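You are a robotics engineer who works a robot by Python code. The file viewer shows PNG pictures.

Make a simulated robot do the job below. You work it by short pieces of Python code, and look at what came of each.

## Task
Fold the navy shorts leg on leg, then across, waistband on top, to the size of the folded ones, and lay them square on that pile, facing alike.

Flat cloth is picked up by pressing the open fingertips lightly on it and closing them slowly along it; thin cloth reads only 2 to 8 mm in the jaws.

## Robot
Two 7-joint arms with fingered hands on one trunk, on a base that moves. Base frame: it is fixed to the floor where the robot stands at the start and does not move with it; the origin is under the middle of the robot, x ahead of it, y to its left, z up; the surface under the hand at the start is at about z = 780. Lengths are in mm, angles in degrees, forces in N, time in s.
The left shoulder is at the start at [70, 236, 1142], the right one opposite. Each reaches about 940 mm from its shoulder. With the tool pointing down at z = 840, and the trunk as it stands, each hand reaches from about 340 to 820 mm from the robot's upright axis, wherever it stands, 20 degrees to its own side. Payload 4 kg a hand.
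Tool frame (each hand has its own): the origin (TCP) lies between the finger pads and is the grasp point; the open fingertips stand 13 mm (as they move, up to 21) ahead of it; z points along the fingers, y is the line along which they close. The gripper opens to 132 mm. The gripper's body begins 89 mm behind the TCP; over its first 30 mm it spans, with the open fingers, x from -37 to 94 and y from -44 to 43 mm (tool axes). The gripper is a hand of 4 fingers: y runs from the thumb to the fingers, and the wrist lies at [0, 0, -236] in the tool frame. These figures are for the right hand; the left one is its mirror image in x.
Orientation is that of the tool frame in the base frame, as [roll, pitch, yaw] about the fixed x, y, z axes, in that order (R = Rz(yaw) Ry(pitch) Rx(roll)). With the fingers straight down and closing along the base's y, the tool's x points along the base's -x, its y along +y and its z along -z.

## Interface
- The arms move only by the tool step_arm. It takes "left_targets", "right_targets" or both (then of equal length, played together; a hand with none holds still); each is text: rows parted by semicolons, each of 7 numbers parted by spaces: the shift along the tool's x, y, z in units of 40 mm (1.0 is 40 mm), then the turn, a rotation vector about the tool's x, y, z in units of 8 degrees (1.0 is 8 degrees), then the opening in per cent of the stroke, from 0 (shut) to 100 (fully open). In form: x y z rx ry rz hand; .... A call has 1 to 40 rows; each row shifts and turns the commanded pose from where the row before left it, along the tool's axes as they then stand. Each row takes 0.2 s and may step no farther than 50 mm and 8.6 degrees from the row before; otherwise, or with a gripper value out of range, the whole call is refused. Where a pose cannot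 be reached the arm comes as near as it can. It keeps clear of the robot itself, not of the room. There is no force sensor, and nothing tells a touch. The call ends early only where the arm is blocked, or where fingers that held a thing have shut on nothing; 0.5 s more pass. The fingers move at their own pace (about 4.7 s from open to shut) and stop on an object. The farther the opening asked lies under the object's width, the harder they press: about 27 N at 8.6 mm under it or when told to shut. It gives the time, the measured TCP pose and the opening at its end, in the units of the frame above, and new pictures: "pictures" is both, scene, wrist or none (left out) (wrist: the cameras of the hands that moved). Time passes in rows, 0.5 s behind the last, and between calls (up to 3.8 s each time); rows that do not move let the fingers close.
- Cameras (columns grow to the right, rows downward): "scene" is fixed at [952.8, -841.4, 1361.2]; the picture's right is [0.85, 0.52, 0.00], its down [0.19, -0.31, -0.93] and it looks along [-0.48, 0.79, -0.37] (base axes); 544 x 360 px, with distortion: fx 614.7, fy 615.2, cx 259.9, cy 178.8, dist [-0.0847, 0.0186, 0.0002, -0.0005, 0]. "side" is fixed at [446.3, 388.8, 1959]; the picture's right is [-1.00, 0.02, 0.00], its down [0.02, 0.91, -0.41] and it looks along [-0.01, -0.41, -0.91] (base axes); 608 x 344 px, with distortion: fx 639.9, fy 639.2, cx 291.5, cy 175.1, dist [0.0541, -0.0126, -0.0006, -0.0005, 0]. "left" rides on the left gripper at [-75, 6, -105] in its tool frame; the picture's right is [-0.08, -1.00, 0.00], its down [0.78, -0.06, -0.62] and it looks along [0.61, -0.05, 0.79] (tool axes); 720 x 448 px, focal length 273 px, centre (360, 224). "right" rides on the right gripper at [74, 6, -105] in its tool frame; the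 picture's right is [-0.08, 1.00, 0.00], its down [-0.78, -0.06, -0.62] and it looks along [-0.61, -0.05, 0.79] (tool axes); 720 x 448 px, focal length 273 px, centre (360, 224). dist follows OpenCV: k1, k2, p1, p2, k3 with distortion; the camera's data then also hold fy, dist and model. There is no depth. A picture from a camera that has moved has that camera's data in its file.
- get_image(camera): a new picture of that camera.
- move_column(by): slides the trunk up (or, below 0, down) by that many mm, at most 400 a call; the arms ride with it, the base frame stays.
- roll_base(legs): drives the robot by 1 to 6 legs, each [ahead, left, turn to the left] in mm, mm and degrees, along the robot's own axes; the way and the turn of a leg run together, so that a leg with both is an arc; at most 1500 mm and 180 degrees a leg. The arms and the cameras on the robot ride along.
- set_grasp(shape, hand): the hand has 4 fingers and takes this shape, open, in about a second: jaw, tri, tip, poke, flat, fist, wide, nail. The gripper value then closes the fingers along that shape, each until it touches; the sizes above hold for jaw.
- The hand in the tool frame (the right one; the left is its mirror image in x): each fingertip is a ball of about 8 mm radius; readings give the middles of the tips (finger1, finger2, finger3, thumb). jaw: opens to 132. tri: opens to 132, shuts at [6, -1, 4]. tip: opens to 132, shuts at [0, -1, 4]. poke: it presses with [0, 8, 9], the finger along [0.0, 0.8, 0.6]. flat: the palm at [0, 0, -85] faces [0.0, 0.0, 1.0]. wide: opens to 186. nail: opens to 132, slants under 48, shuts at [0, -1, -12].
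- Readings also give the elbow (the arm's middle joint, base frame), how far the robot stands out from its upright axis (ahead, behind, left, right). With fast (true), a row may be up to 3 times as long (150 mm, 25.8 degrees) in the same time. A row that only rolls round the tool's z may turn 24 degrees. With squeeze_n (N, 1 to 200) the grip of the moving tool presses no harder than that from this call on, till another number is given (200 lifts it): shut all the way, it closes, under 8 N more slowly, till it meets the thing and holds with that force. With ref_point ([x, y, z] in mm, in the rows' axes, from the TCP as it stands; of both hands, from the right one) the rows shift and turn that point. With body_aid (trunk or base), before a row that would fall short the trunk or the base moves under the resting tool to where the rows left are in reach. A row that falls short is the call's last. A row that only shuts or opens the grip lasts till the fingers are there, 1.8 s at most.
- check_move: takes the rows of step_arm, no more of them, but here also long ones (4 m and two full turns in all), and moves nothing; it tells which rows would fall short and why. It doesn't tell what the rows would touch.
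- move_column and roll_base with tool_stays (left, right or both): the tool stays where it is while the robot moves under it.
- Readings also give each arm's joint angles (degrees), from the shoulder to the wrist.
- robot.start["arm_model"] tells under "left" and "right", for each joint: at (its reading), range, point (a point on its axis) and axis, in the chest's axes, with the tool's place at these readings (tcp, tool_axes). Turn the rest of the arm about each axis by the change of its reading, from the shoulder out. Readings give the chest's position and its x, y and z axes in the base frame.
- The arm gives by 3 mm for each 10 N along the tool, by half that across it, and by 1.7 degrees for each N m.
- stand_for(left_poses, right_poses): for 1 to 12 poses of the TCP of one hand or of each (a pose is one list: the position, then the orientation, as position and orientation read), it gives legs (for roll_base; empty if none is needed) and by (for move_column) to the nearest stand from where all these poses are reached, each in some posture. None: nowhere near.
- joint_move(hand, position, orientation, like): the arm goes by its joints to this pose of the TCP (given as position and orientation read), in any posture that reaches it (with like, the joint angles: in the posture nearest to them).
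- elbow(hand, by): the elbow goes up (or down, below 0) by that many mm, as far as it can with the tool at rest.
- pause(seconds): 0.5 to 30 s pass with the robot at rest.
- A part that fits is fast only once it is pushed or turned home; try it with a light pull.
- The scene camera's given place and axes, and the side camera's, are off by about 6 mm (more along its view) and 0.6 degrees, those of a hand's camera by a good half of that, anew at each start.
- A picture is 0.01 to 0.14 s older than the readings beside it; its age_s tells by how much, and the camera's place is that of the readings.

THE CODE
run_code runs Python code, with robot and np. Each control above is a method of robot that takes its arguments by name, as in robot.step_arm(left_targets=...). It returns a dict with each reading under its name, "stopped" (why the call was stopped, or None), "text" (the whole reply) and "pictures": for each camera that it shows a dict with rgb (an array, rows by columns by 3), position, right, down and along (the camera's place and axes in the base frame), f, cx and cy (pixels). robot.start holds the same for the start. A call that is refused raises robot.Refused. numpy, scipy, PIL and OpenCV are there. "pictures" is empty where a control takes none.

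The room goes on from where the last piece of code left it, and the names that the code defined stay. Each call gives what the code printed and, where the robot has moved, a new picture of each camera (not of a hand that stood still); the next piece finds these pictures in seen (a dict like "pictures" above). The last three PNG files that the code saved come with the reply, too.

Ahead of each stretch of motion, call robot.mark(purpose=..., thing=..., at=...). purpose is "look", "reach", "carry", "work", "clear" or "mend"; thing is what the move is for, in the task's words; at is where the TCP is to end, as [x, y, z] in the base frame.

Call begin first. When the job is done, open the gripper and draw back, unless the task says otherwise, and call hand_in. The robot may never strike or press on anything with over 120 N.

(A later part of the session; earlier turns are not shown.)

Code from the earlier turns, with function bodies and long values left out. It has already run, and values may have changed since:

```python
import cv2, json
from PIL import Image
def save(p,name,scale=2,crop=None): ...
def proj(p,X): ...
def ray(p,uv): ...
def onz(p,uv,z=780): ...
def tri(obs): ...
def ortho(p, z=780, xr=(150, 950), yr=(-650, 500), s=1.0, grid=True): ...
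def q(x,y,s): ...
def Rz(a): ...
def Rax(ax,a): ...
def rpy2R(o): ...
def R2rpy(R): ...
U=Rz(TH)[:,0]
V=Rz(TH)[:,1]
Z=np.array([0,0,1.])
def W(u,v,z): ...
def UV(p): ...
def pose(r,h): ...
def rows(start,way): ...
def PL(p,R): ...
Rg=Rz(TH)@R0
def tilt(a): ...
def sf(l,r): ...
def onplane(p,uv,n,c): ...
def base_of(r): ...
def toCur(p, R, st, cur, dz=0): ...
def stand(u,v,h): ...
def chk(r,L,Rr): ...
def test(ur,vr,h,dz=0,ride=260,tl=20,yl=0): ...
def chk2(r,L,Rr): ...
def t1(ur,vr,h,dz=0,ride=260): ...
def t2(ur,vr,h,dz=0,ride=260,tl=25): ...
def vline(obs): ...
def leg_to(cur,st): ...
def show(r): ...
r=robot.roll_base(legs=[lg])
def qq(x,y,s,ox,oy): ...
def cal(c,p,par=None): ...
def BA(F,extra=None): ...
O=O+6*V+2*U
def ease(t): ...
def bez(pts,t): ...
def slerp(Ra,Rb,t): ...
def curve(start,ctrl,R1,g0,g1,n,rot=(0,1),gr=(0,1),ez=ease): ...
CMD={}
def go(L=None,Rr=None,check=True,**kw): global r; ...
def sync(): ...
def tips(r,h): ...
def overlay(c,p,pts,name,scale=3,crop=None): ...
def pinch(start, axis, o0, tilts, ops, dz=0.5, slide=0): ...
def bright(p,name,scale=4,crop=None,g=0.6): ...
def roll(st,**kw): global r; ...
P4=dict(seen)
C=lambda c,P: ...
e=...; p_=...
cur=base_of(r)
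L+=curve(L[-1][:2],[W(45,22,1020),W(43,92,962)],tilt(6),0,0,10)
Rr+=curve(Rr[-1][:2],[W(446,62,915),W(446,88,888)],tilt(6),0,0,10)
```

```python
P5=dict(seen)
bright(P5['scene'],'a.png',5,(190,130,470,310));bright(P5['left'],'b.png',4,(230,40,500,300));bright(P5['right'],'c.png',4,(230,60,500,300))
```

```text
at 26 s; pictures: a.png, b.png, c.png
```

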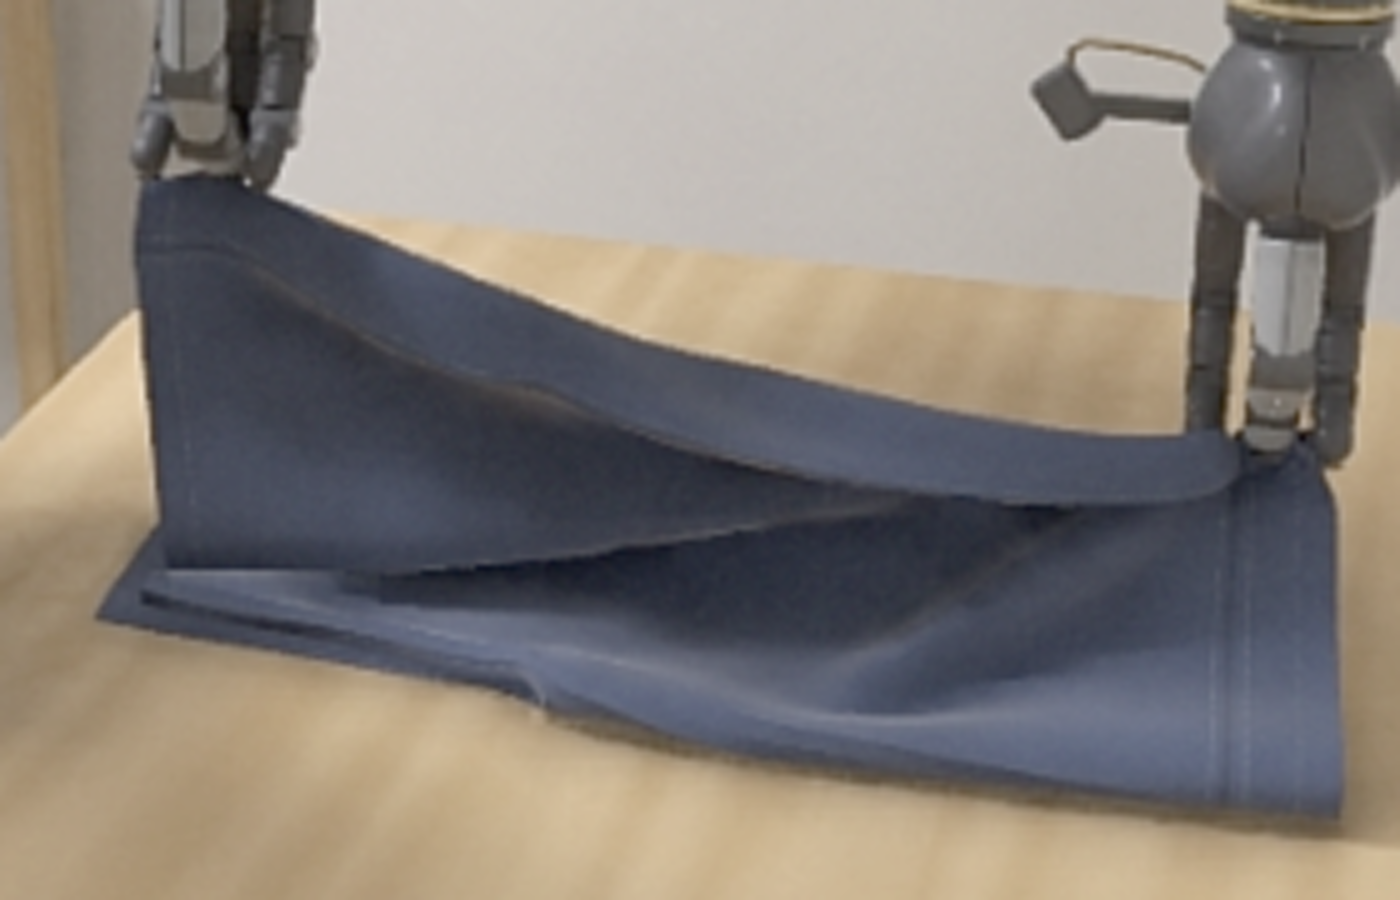

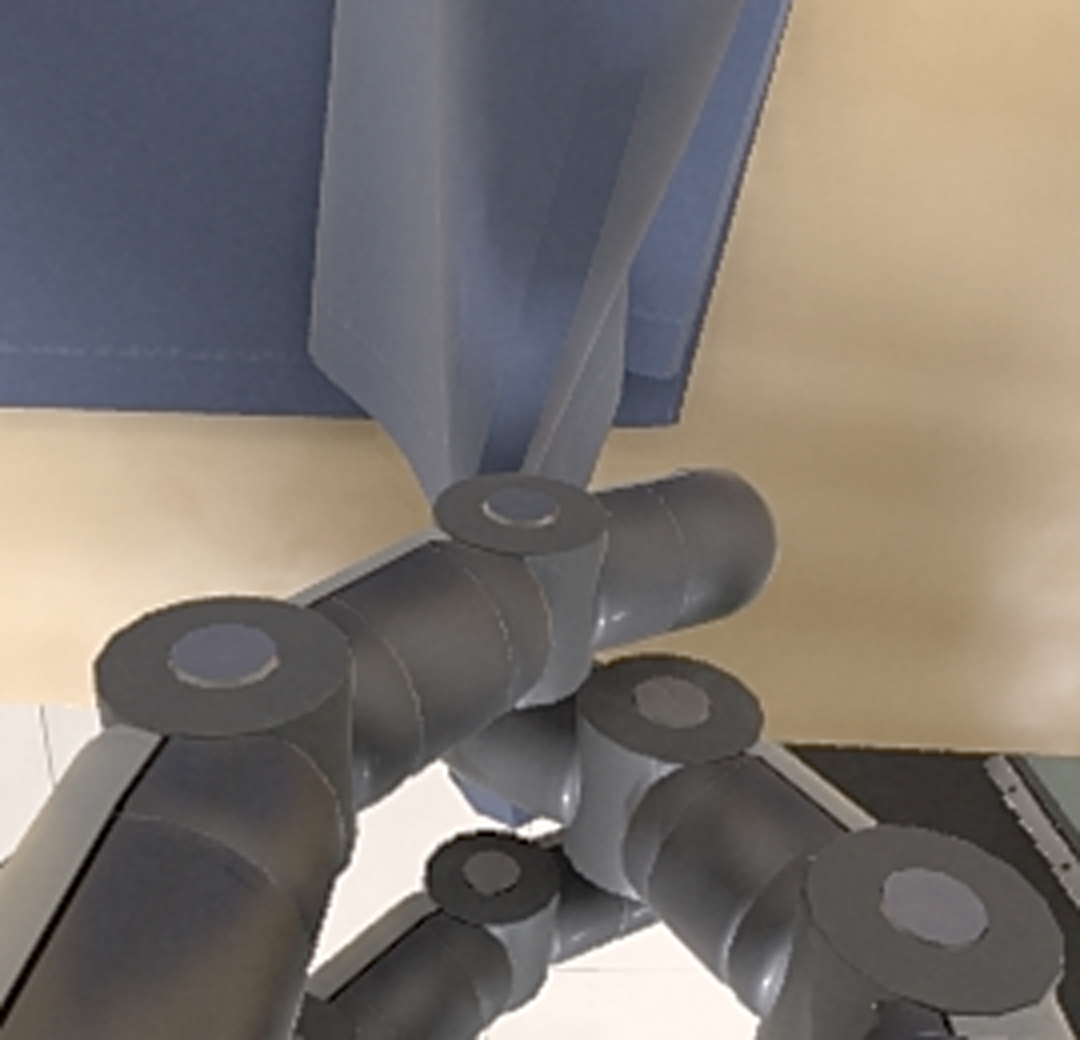

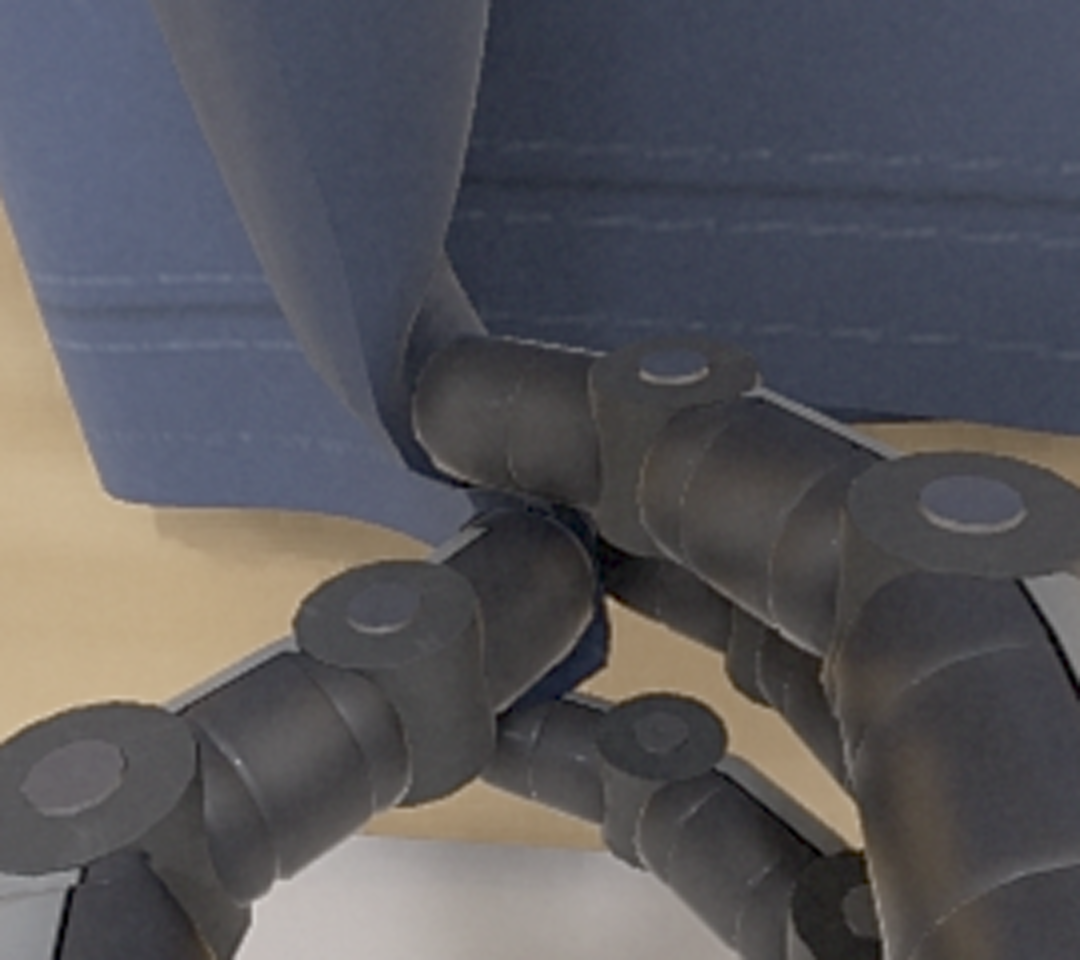

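```python
g=robot.get_image(camera='scene');gp=g['pictures']['scene'] if 'pictures' in g else g
bright(gp,'a.png',5,(190,130,470,310))
def lean(a,b): return Rax(V,-b)@tilt(a)  # b>0: fingers point away from the robot
print(UV(O+lean(0,20)[:,2]*100))
for a in(10,0,-10):
  print(a,[(b,chk2(r,None,[(W(447,125,855),lean((a+6)/2,b*.7),0),(W(447,165,806),lean(a,b),0),(W(447,190,815),lean(a,b),30)])) for b in(0,10,15,20,25,30)])
print(chk2(r,[(W(42,190,880),tilt(20),0),(W(40,285,808),tilt(35),0),(W(40,330,820),tilt(35),30)],None))
```

```text
[ 34.2  -0.  -94. ]
10 [(0, 'R:1,2,3'), (10, 'R:2,3'), (15, 'R:2,3'), (20, 'R:3'), (25, 'R:3'), (30, 'OK')]
0 [(0, 'R:1,2,3'), (10, 'OK'), (15, 'OK'), (20, 'OK'), (25, 'OK'), (30, 'OK')]
-10 [(0, 'OK'), (10, 'OK'), (15, 'OK'), (20, 'OK'), (25, 'OK'), (30, 'OK')]
OK
at 26 s; pictures: scene, side, a.png
```

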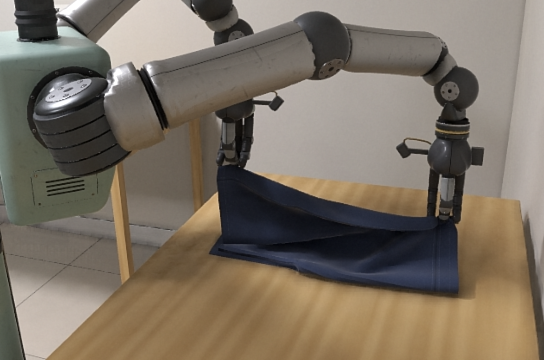

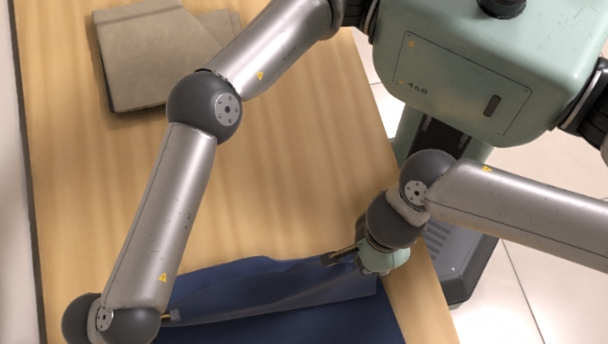

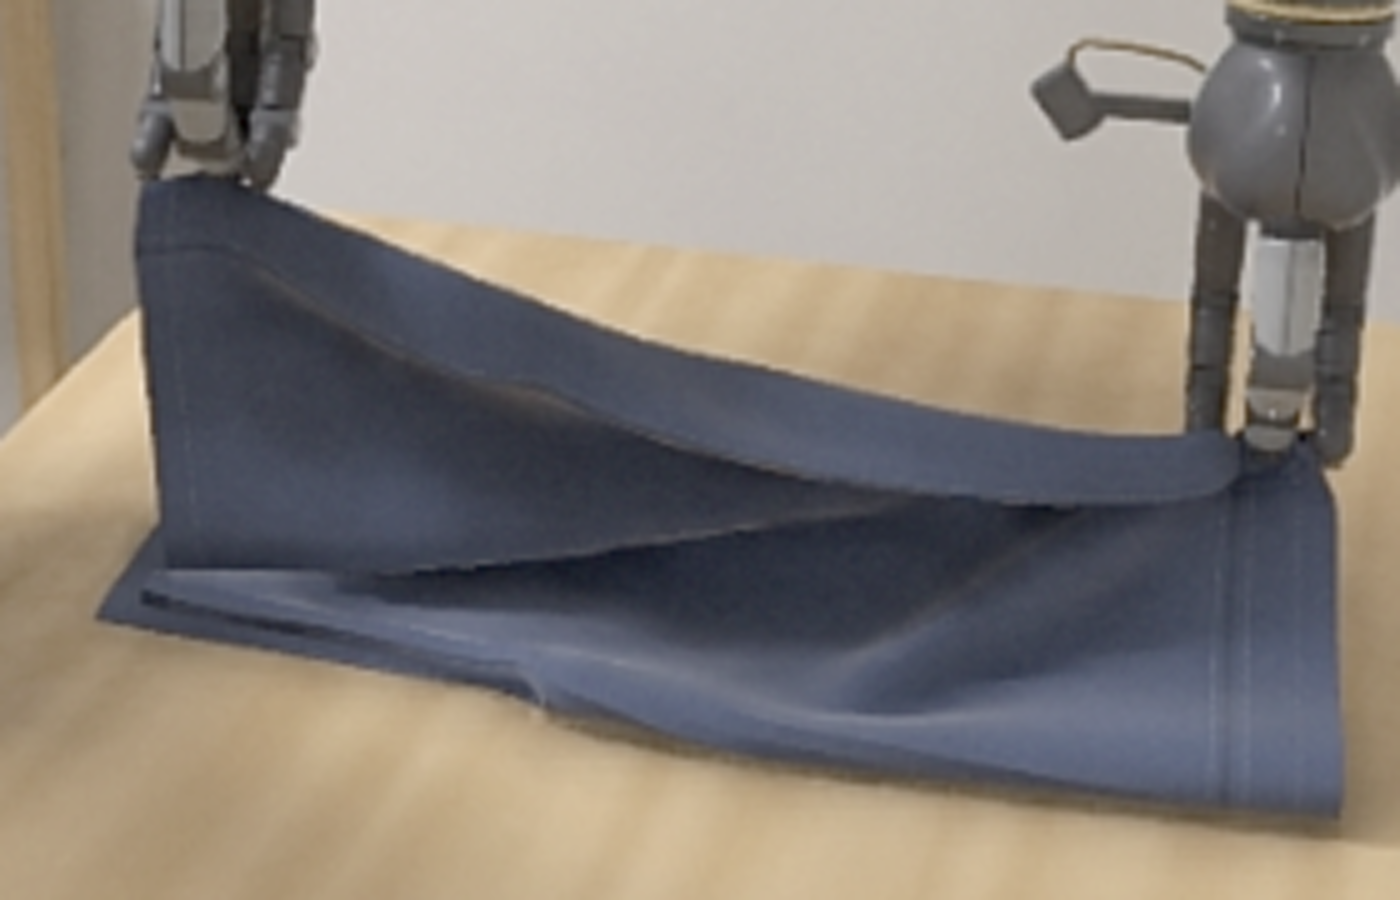

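```python
L=curve(CMD['left'],[W(40,235,905),W(38,277,812)],tilt(28),0,0,10)
Rr=curve(CMD['right'],[W(446,135,862),W(447,156,810)],lean(0,10),0,0,10,rot=(0,.6))
robot.mark(purpose='work',thing='navy shorts, fold right leg onto left leg',at=[*map(float,W(38,277,812).round())])
go(L,Rr)
```

```text
t 28.8 stopped None base [109.7, -234.9, 57.7] [-248.4 -160.3] chest z 1141.5
left [257.3, 266.9, 811.0] [ 37.9 277.5 811. ] [-151.8, 0.3, -163.4] open 0.0 
   tips [[-23.1, -13.9, -0.6], [0.4, 17.4, 11.0], [22.6, -13.0, -0.6], [-0.1, 6.6, -0.1]] 
   q [107.7, 33.6, -127.3, 91.9, -52.1, 40.4, -159.5]
right [681.8, 267.8, 810.2] [444.6 155.6 810.2] [-179.9, 9.8, -163.0] open 0.0 
   tips [[23.6, -1.4, 0.9], [-0.8, 14.6, 7.3], [-22.8, -3.8, 0.0], [-0.4, -1.1, -1.2]] 
   q [99.3, 7.0, -129.5, 42.9, -66.8, 24.1, 80.8]
left err [-0.2  0.4 -1. ] [-0.1 -0.3 -0.2]
right err [-2.2 -1.1  0.2] [-0.2  0.2  0.2]
at 29 s; pictures: scene, right, left, side
```

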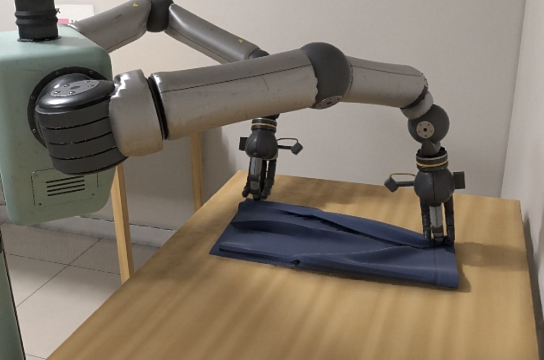

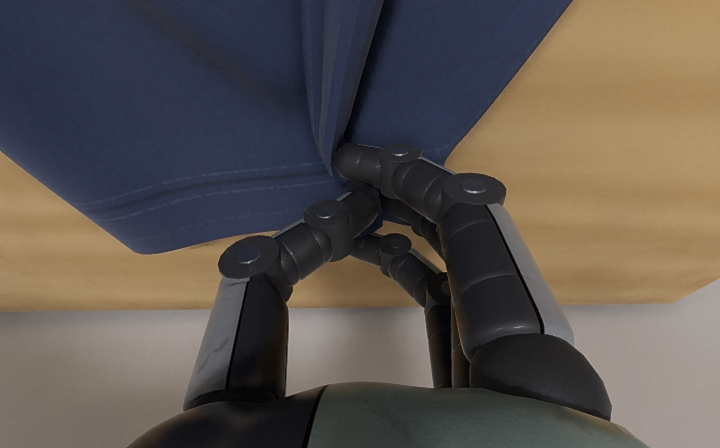

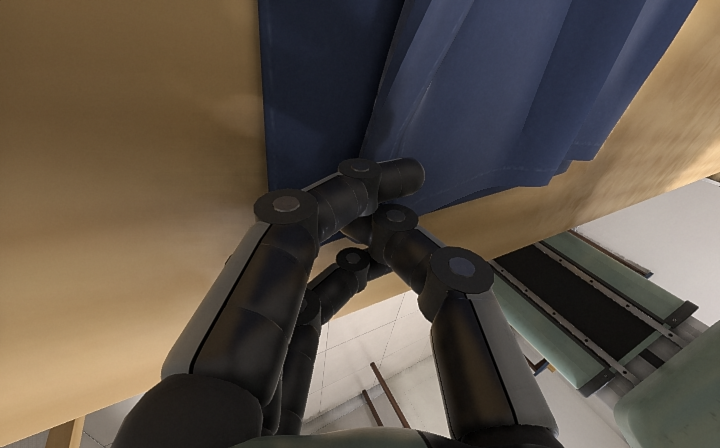

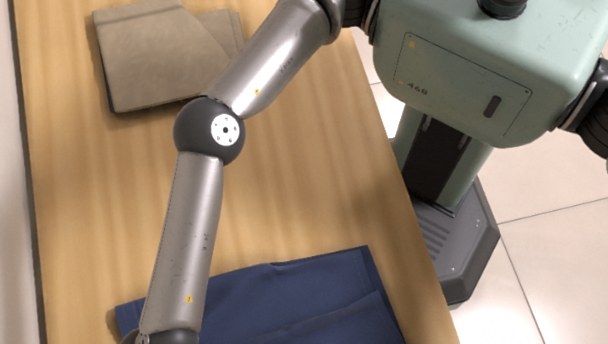

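```python
P6=dict(seen)
bright(P6['scene'],'a.png',5,(190,150,470,310));bright(P6['left'],'b.png',3,(230,0,720,300));bright(P6['right'],'c.png',2.2,(0,0,620,300))
```

```text
at 29 s; pictures: a.png, b.png, c.png
```

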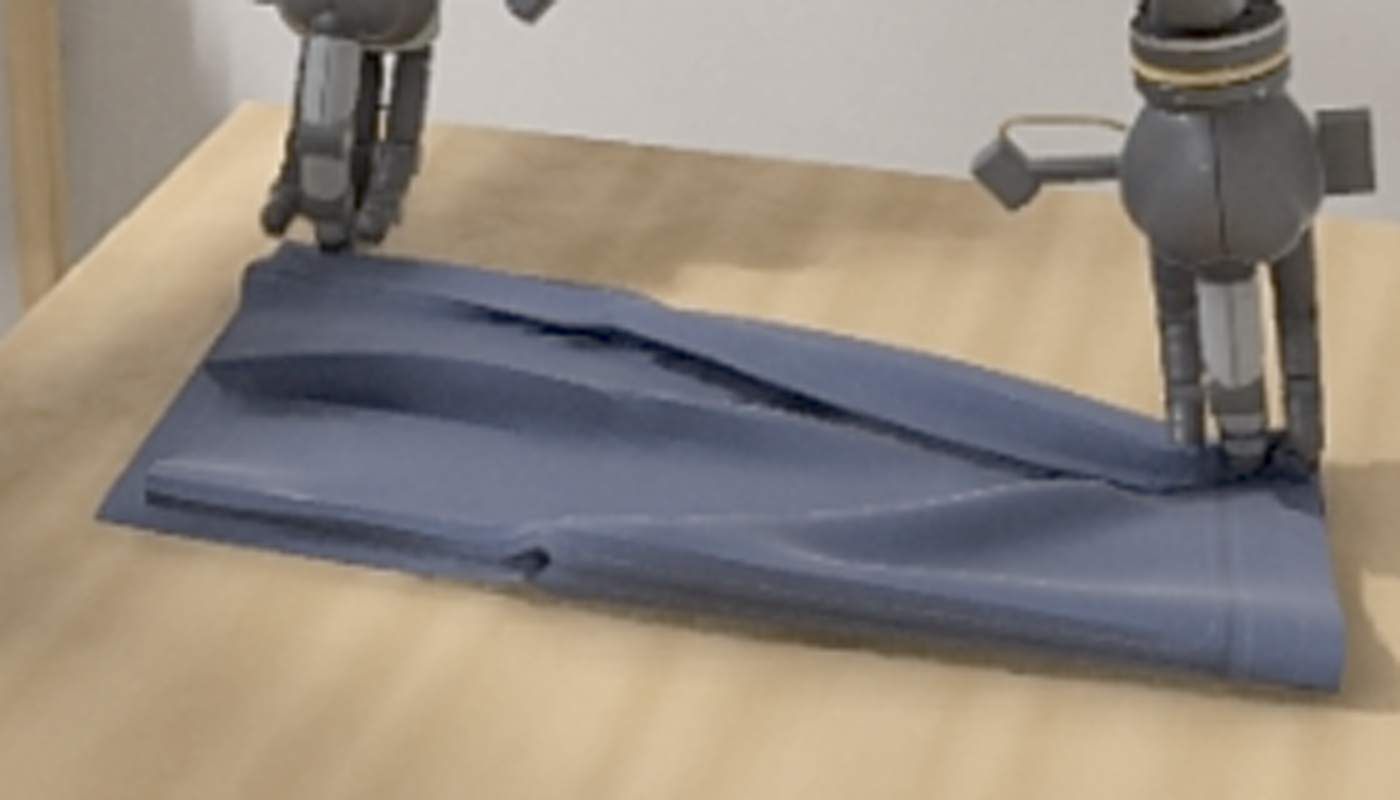

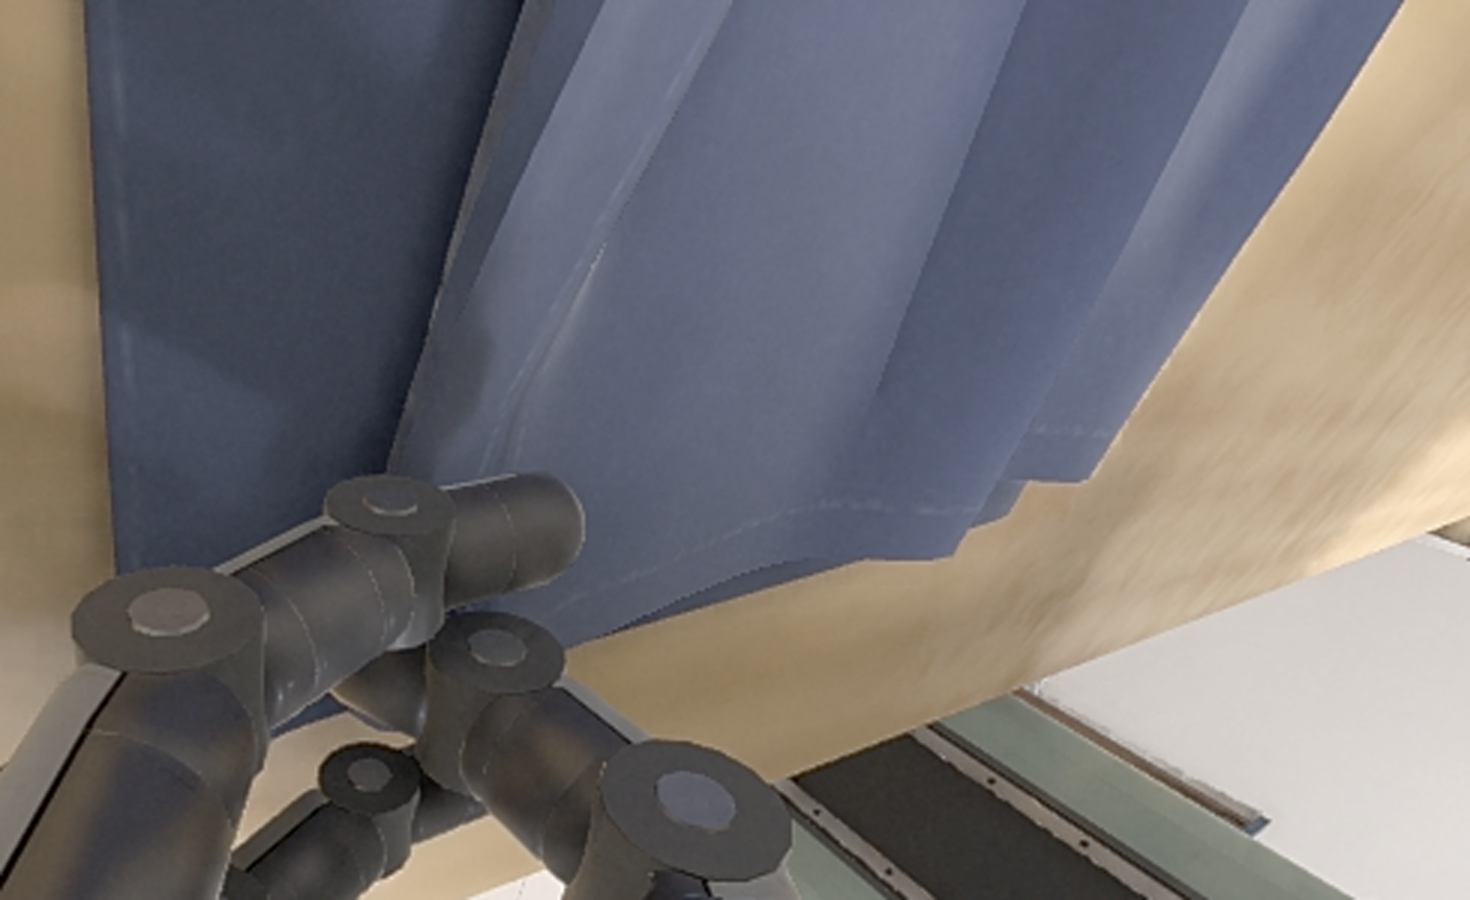

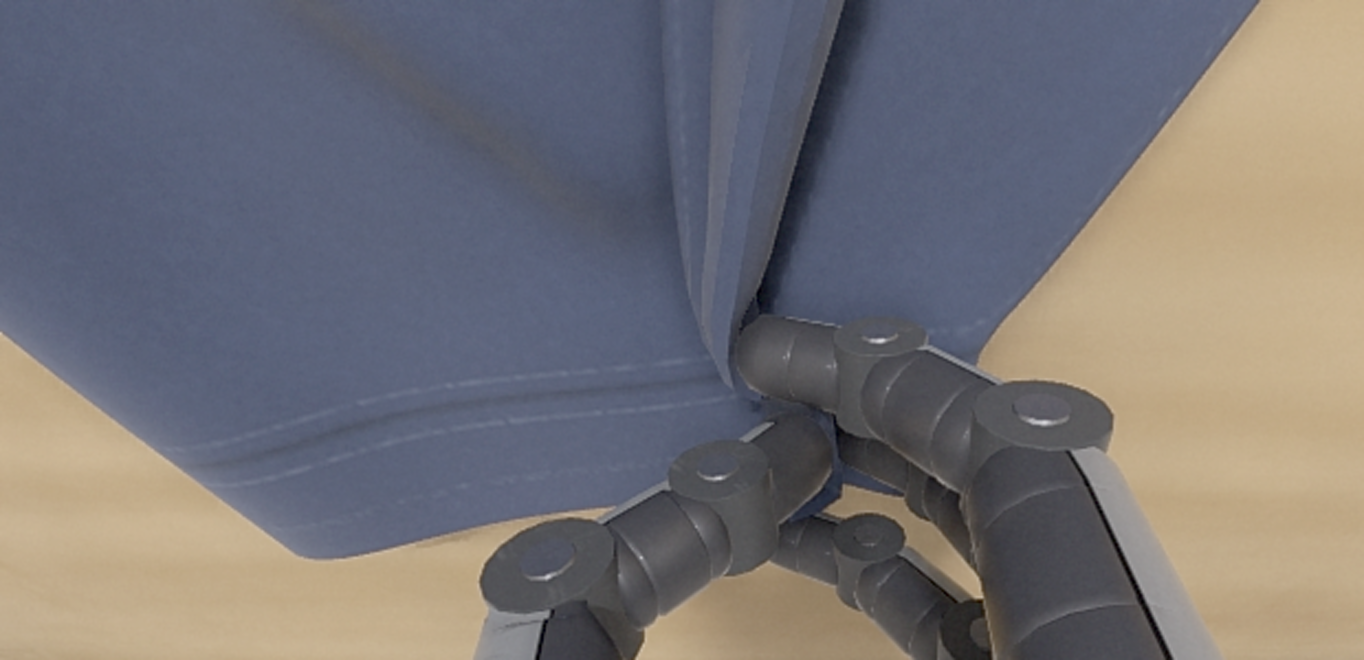

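```python
def orthoUV(c,p,z=788,ur=(-100,520),vr=(-60,380),s=2.0,g=0.6,raw=False):
    us=np.arange(ur[1],ur[0],-1/s);vs=np.arange(vr[1],vr[0],-1/s)
    Vv,Uu=np.meshgrid(vs,us)
    Xw=O+Uu[...,None]*U+Vv[...,None]*V+z*Z
    uv=np.nan_to_num(proj(p if raw else cal(c,p),Xw),nan=-10).astype(np.float32)
    im=cv2.remap(np.ascontiguousarray((255*(p['rgb']/255.)**g).astype(np.uint8)),uv[...,0],uv[...,1],cv2.INTER_CUBIC)
    ov=im.copy()
    for x in range(int(np.ceil(ur[0]/50)*50),ur[1],50):
        rr=int(round((ur[1]-x)*s));cv2.line(ov,(0,rr),(im.shape[1],rr),(255,255,255),1)
    for y in range(int(np.ceil(vr[0]/50)*50),vr[1],50):
        cc=int(round((vr[1]-y)*s));cv2.line(ov,(cc,0),(cc,im.shape[0]),(255,255,255),1)
    im=cv2.addWeighted(im,0.82,ov,0.18,0)
    for x in range(int(np.ceil(ur[0]/50)*50),ur[1],50): cv2.putText(im,str(x),(2,int((ur[1]-x)*s)),0,0.45,(255,0,0),1)
    for y in range(int(np.ceil(vr[0]/50)*50),vr[1],50): cv2.putText(im,str(y),(int((vr[1]-y)*s),12),0,0.45,(255,0,0),1)
    return im
def maps(P,cs,name,**kw): Image.fromarray(np.hstack([orthoUV(c,P[c],**kw) for c in cs])).save(name)
maps(P6,['left','right'],'a.png',z=792,s=1.7);maps(P6,['side','scene'],'b.png',z=792,s=1.7)
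T=tips(r,'left');print([UV(t) for t in T],[UV(t) for t in tips(r,'right')])
```

```text
[array([ 61. , 265.4, 818.2]), array([ 37.7, 287.6, 793.1]), array([ 15.3, 266.4, 817.6]), array([ 38.1, 283.3, 808. ])] [array([421.5, 154.1, 805.3]), array([446.6, 170.2, 803.1]), array([467.1, 151.9, 814.1]), array([444.8, 154.5, 811.5])]
at 29 s; pictures: a.png, b.png
```

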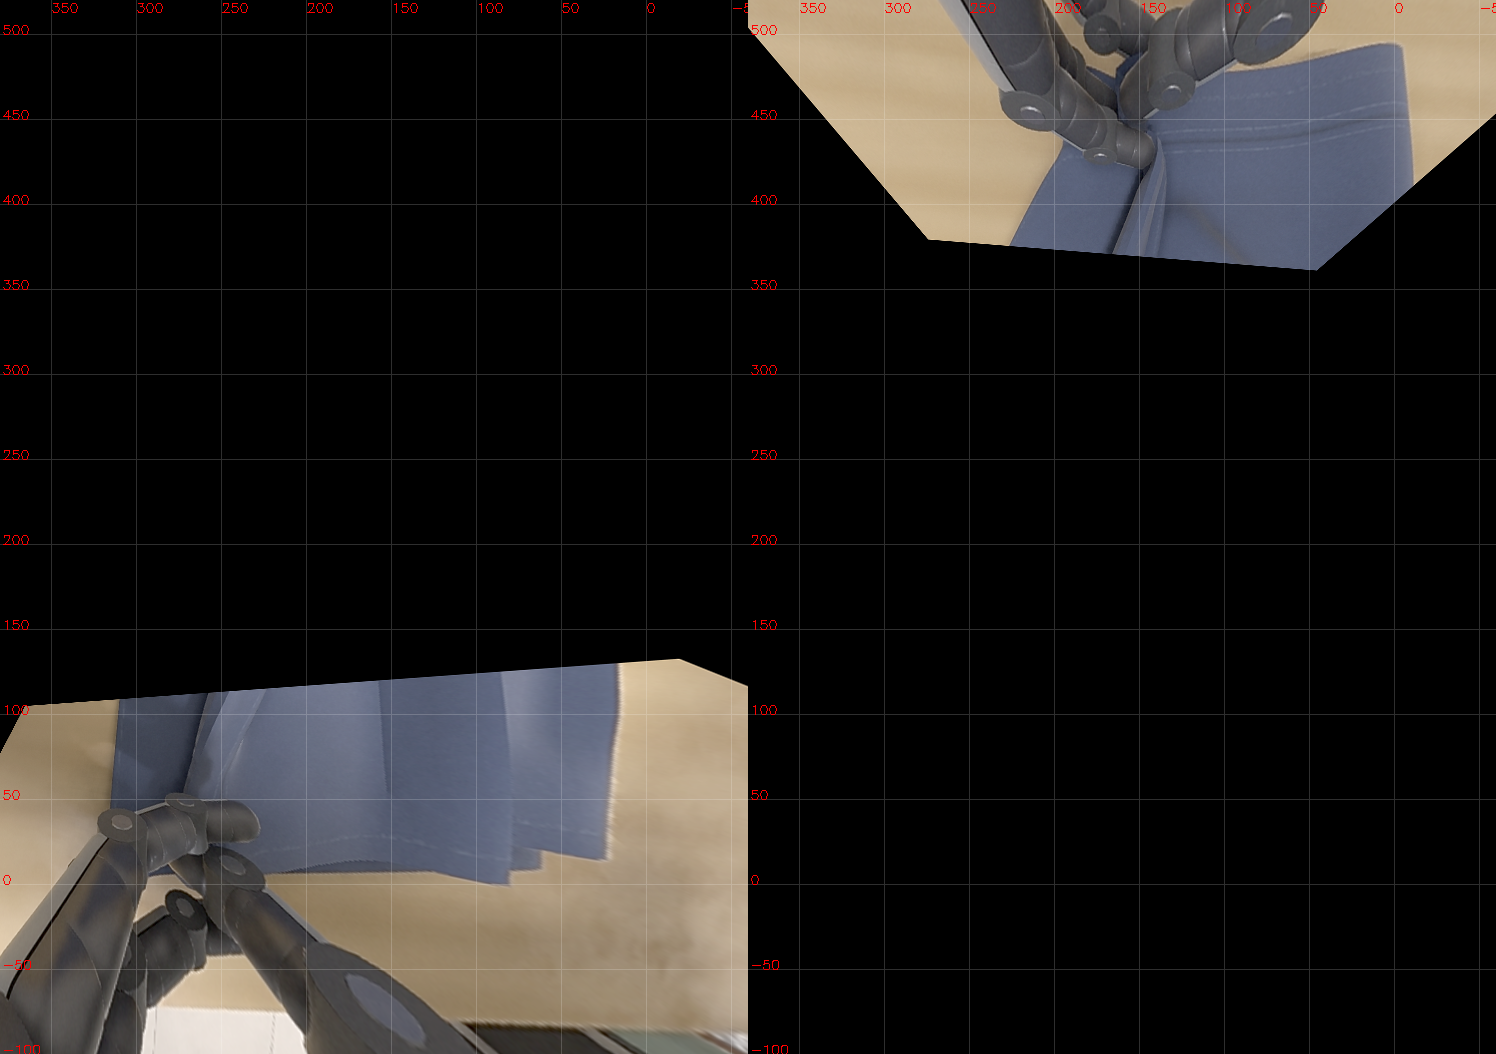

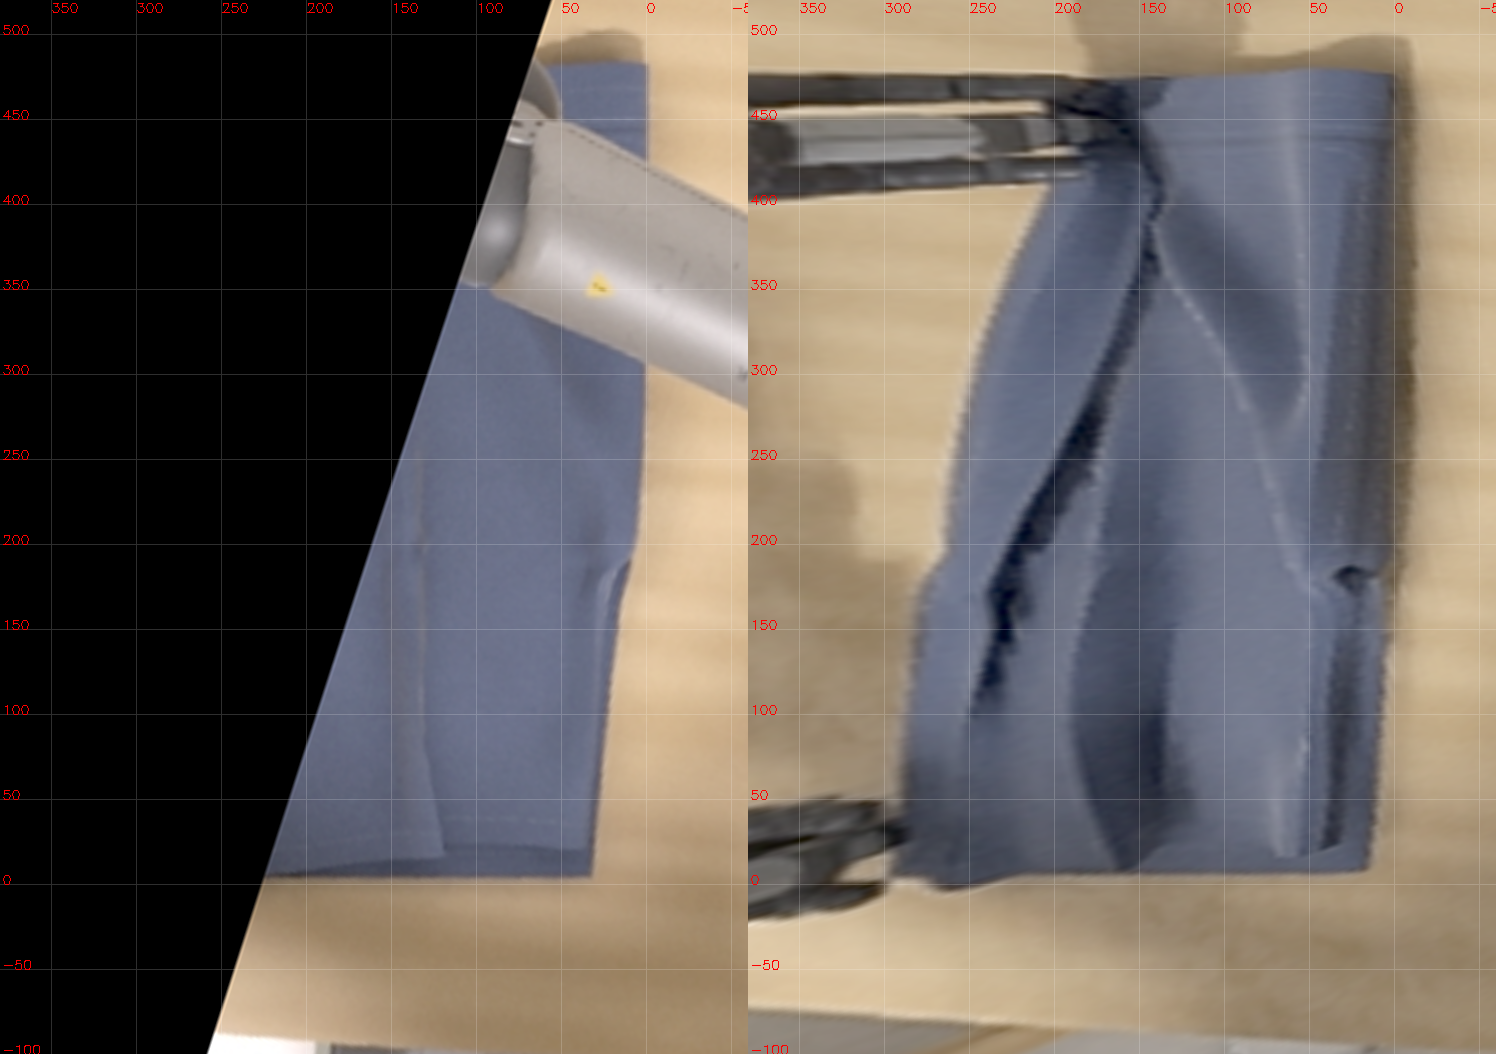

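```python
L=curve(CMD['left'],[W(37,287,814)],tilt(28),0,0,3)+[]
Rr=curve(CMD['right'],[W(448,163,812)],lean(0,11),0,0,3)
L+=curve(L[-1][:2],[W(37,303,817)],tilt(24),4,28,8,ez=lambda t:t)
Rr+=curve(Rr[-1][:2],[W(448,180,813)],lean(-2,12),4,28,8,ez=lambda t:t)
robot.mark(purpose='clear',thing='navy shorts, let go of the side seam',at=[*map(float,W(37,303,817).round())])
go(L,Rr)
```

```text
t 32.1 stopped None base [109.7, -234.9, 57.7] [-248.4 -160.3] chest z 1141.4
left [249.7, 290.5, 816.6] [ 37.5 302.2 816.6] [-155.8, -0.2, -163.3] open 36.5 
   tips [[-23.4, 26.7, 5.6], [0.3, 26.5, 5.1], [23.0, 26.3, 4.5], [-1.0, -27.8, 4.3]] 
   q [110.0, 32.6, -129.0, 90.4, -54.0, 39.5, -161.0]
right [677.5, 291.2, 812.3] [447.2 179.3 812.3] [177.9, 12.1, -163.4] open 36.9 
   tips [[23.0, 25.0, 5.2], [-0.6, 26.4, 4.5], [-22.6, 25.5, 5.3], [0.0, -28.2, 3.2]] 
   q [98.5, 5.0, -128.9, 40.5, -65.0, 22.3, 81.8]
left err [ 0.7 -0.6 -0.4] [-0.2  0.1 -0.1]
right err [-0.5 -0.9 -0.7] [ 0.1 -0.1 -0.2]
at 32 s; pictures: scene, right, left, side
```

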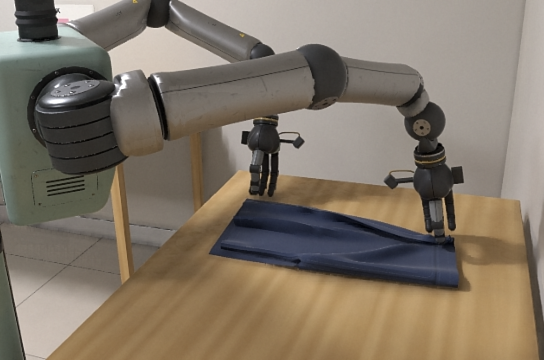

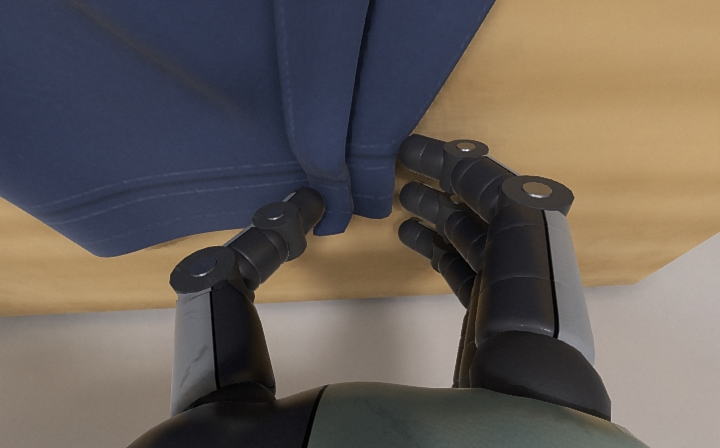

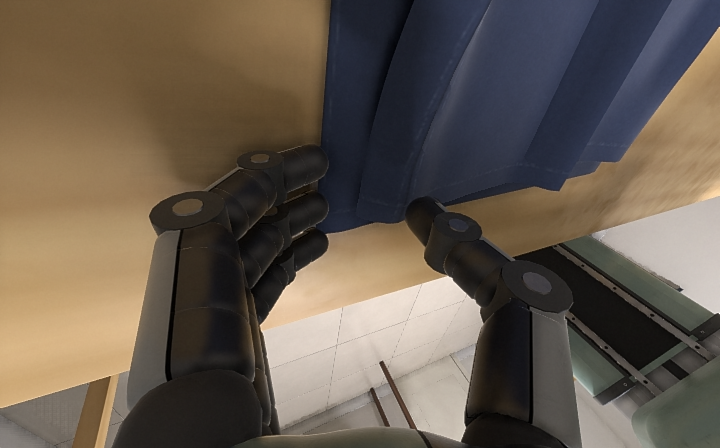

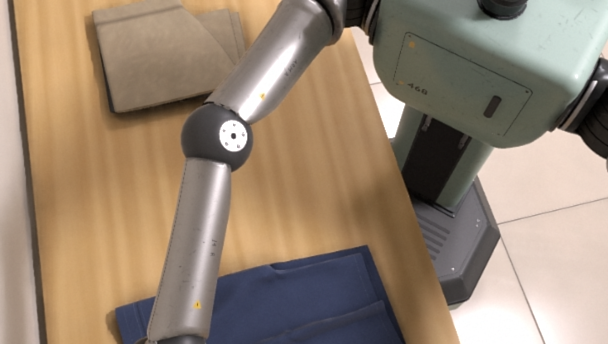

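```python
P7=dict(seen)
bright(P7['scene'],'a.png',5,(190,150,470,310));bright(P7['left'],'b.png',3,(260,0,720,280));bright(P7['right'],'c.png',3.5,(150,0,520,280))
for uv in [(358,220),(372,140),(417,0),(400,225),(420,150),(505,0),(322,140)]: print('L',uv,UV(onz(P7['left'],uv,793)))
for uv in [(352,200),(346,140),(368,0),(300,160),(272,50),(314,233),(392,215)]: print('R',uv,UV(onz(C('right',P7),uv,800)))
```

```text
L (358, 220) [ 11.6 290.5 793. ]
L (372, 140) [ 60.9 286.7 793. ]
L (417, 0) [115.7 273.5 793. ]
L (400, 225) [-5.000e-01  2.586e+02  7.930e+02]
L (420, 150) [ 52.4 255.9 793. ]
L (505, 0) [119.3 227.6 793. ]
L (322, 140) [ 63.2 312.5 793. ]
R (352, 200) [454.5 172.5 800. ]
R (346, 140) [418.2 173.5 800. ]
R (368, 0) [372.1 185.4 800. ]
R (300, 160) [426.1 151.8 800. ]
R (272, 50) [382.2 153.5 800. ]
R (314, 233) [479.5 147.  800. ]
R (392, 215) [469.5 193.9 800. ]
at 32 s; pictures: a.png, b.png, c.png
```

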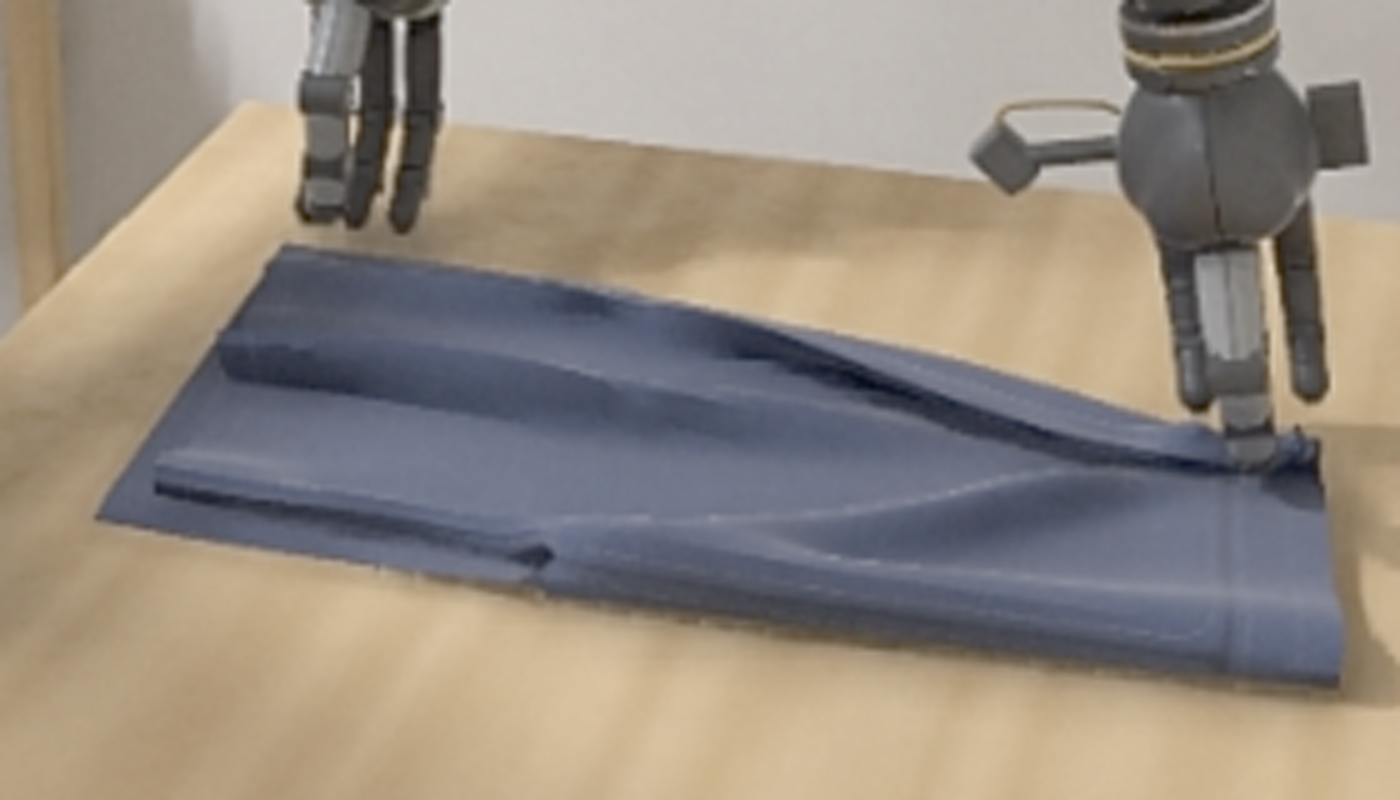

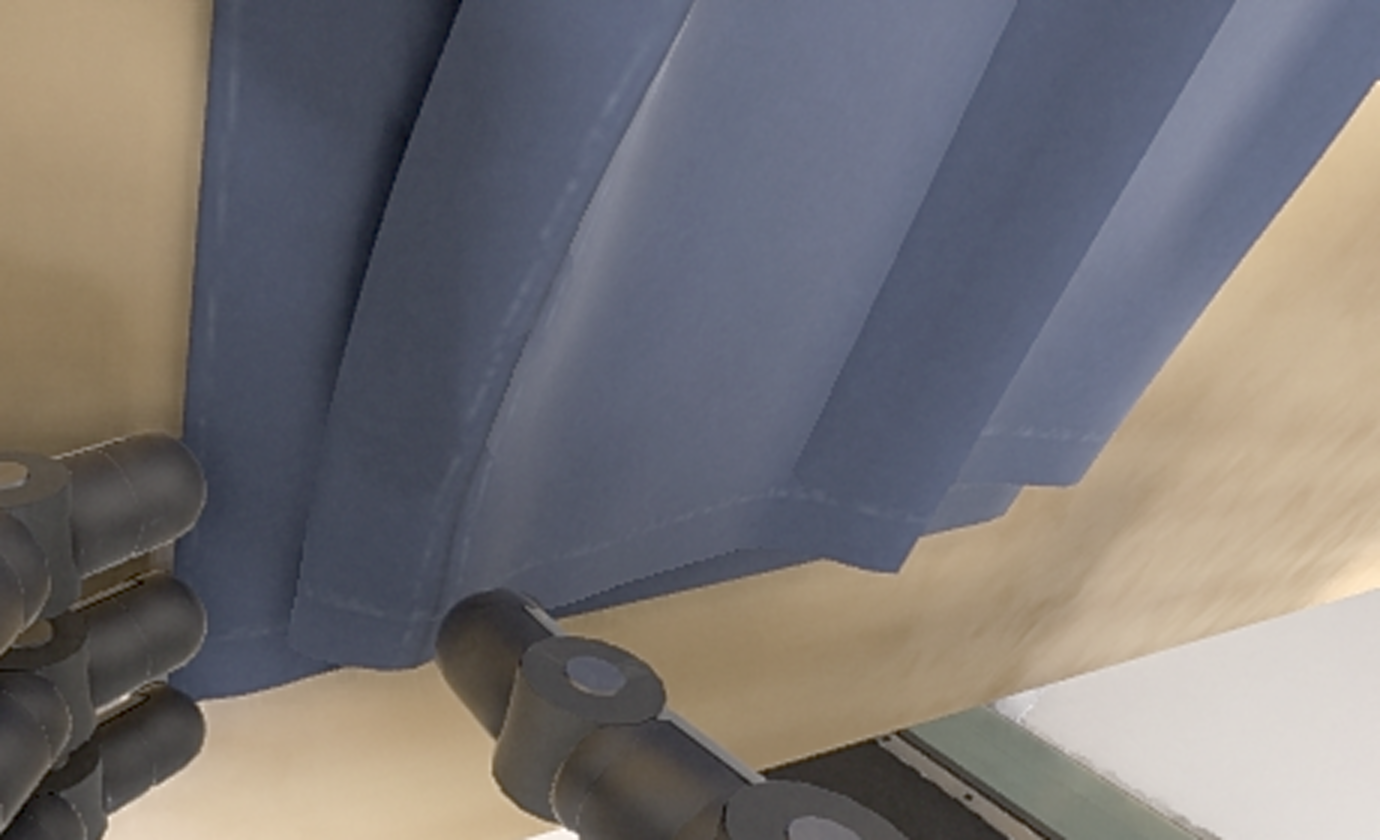

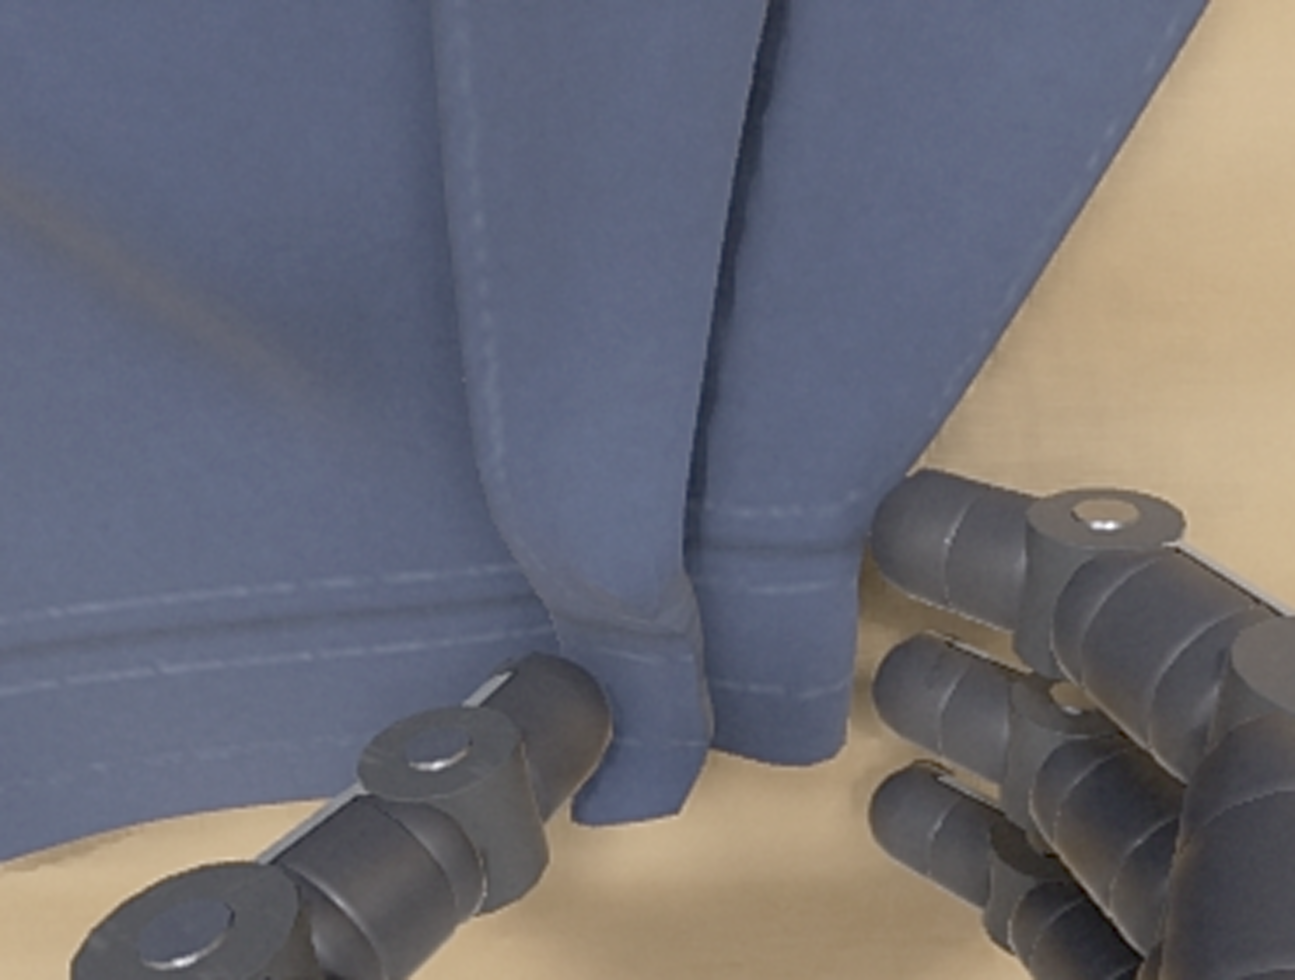

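```python
def at_tip(P,R,tip): return P-R@np.array(tip,float)
th=[0,-28,3.5]
RL=tilt(-12);RR=lean(-14,11)
g=28
L=curve(CMD['left'],[W(40,285,830),at_tip(W(40,240,815),RL,th),at_tip(W(40,242,796),RL,th)],RL,g,g,9,rot=(0,.8))
Rr=curve(CMD['right'],[at_tip(W(447,143,801),RR,th)],RR,g,g,9)
L+=curve(L[-1][:2],[at_tip(W(38,280,796),RL,th),at_tip(W(36,322,797),RL,th)],RL,g,g,12)
Rr+=curve(Rr[-1][:2],[at_tip(W(446,175,801),RR,th),at_tip(W(444,208,803),RR,th)],RR,g,g,12)
robot.mark(purpose='mend',thing='navy shorts, smooth out the turned side seam',at=[*map(float,L[-1][0].round())])
go(L,Rr)
```

```text
t 37.4 stopped None base [109.7, -234.9, 57.7] [-248.4 -160.3] chest z 1141.4
left [235.7, 333.3, 806.4] [ 36.4 347.3 806.4] [168.3, 0.0, -163.1] open 36.9 
   tips [[-23.4, 26.7, 5.6], [0.3, 26.5, 5.1], [23.0, 26.3, 4.5], [-1.0, -27.8, 4.3]] 
   q [114.2, 25.0, -129.9, 104.2, -63.6, 4.5, -146.1]
right [656.2, 342.0, 812.9] [441.5 234.1 812.9] [166.1, 11.0, -163.3] open 37.2 
   tips [[23.0, 25.0, 5.2], [-0.6, 26.4, 4.5], [-22.6, 25.5, 5.3], [0.1, -27.9, 3.7]] 
   q [96.8, 8.2, -121.6, 42.6, -56.2, 18.3, 82.7]
left err [ 0.8 -1.2  0.2] [-0.3 -0.1  0.1]
right err [-0.4 -0.4 -0.1] [-0.1 -0.  -0.1]
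at 38 s; pictures: scene, right, left, side
```

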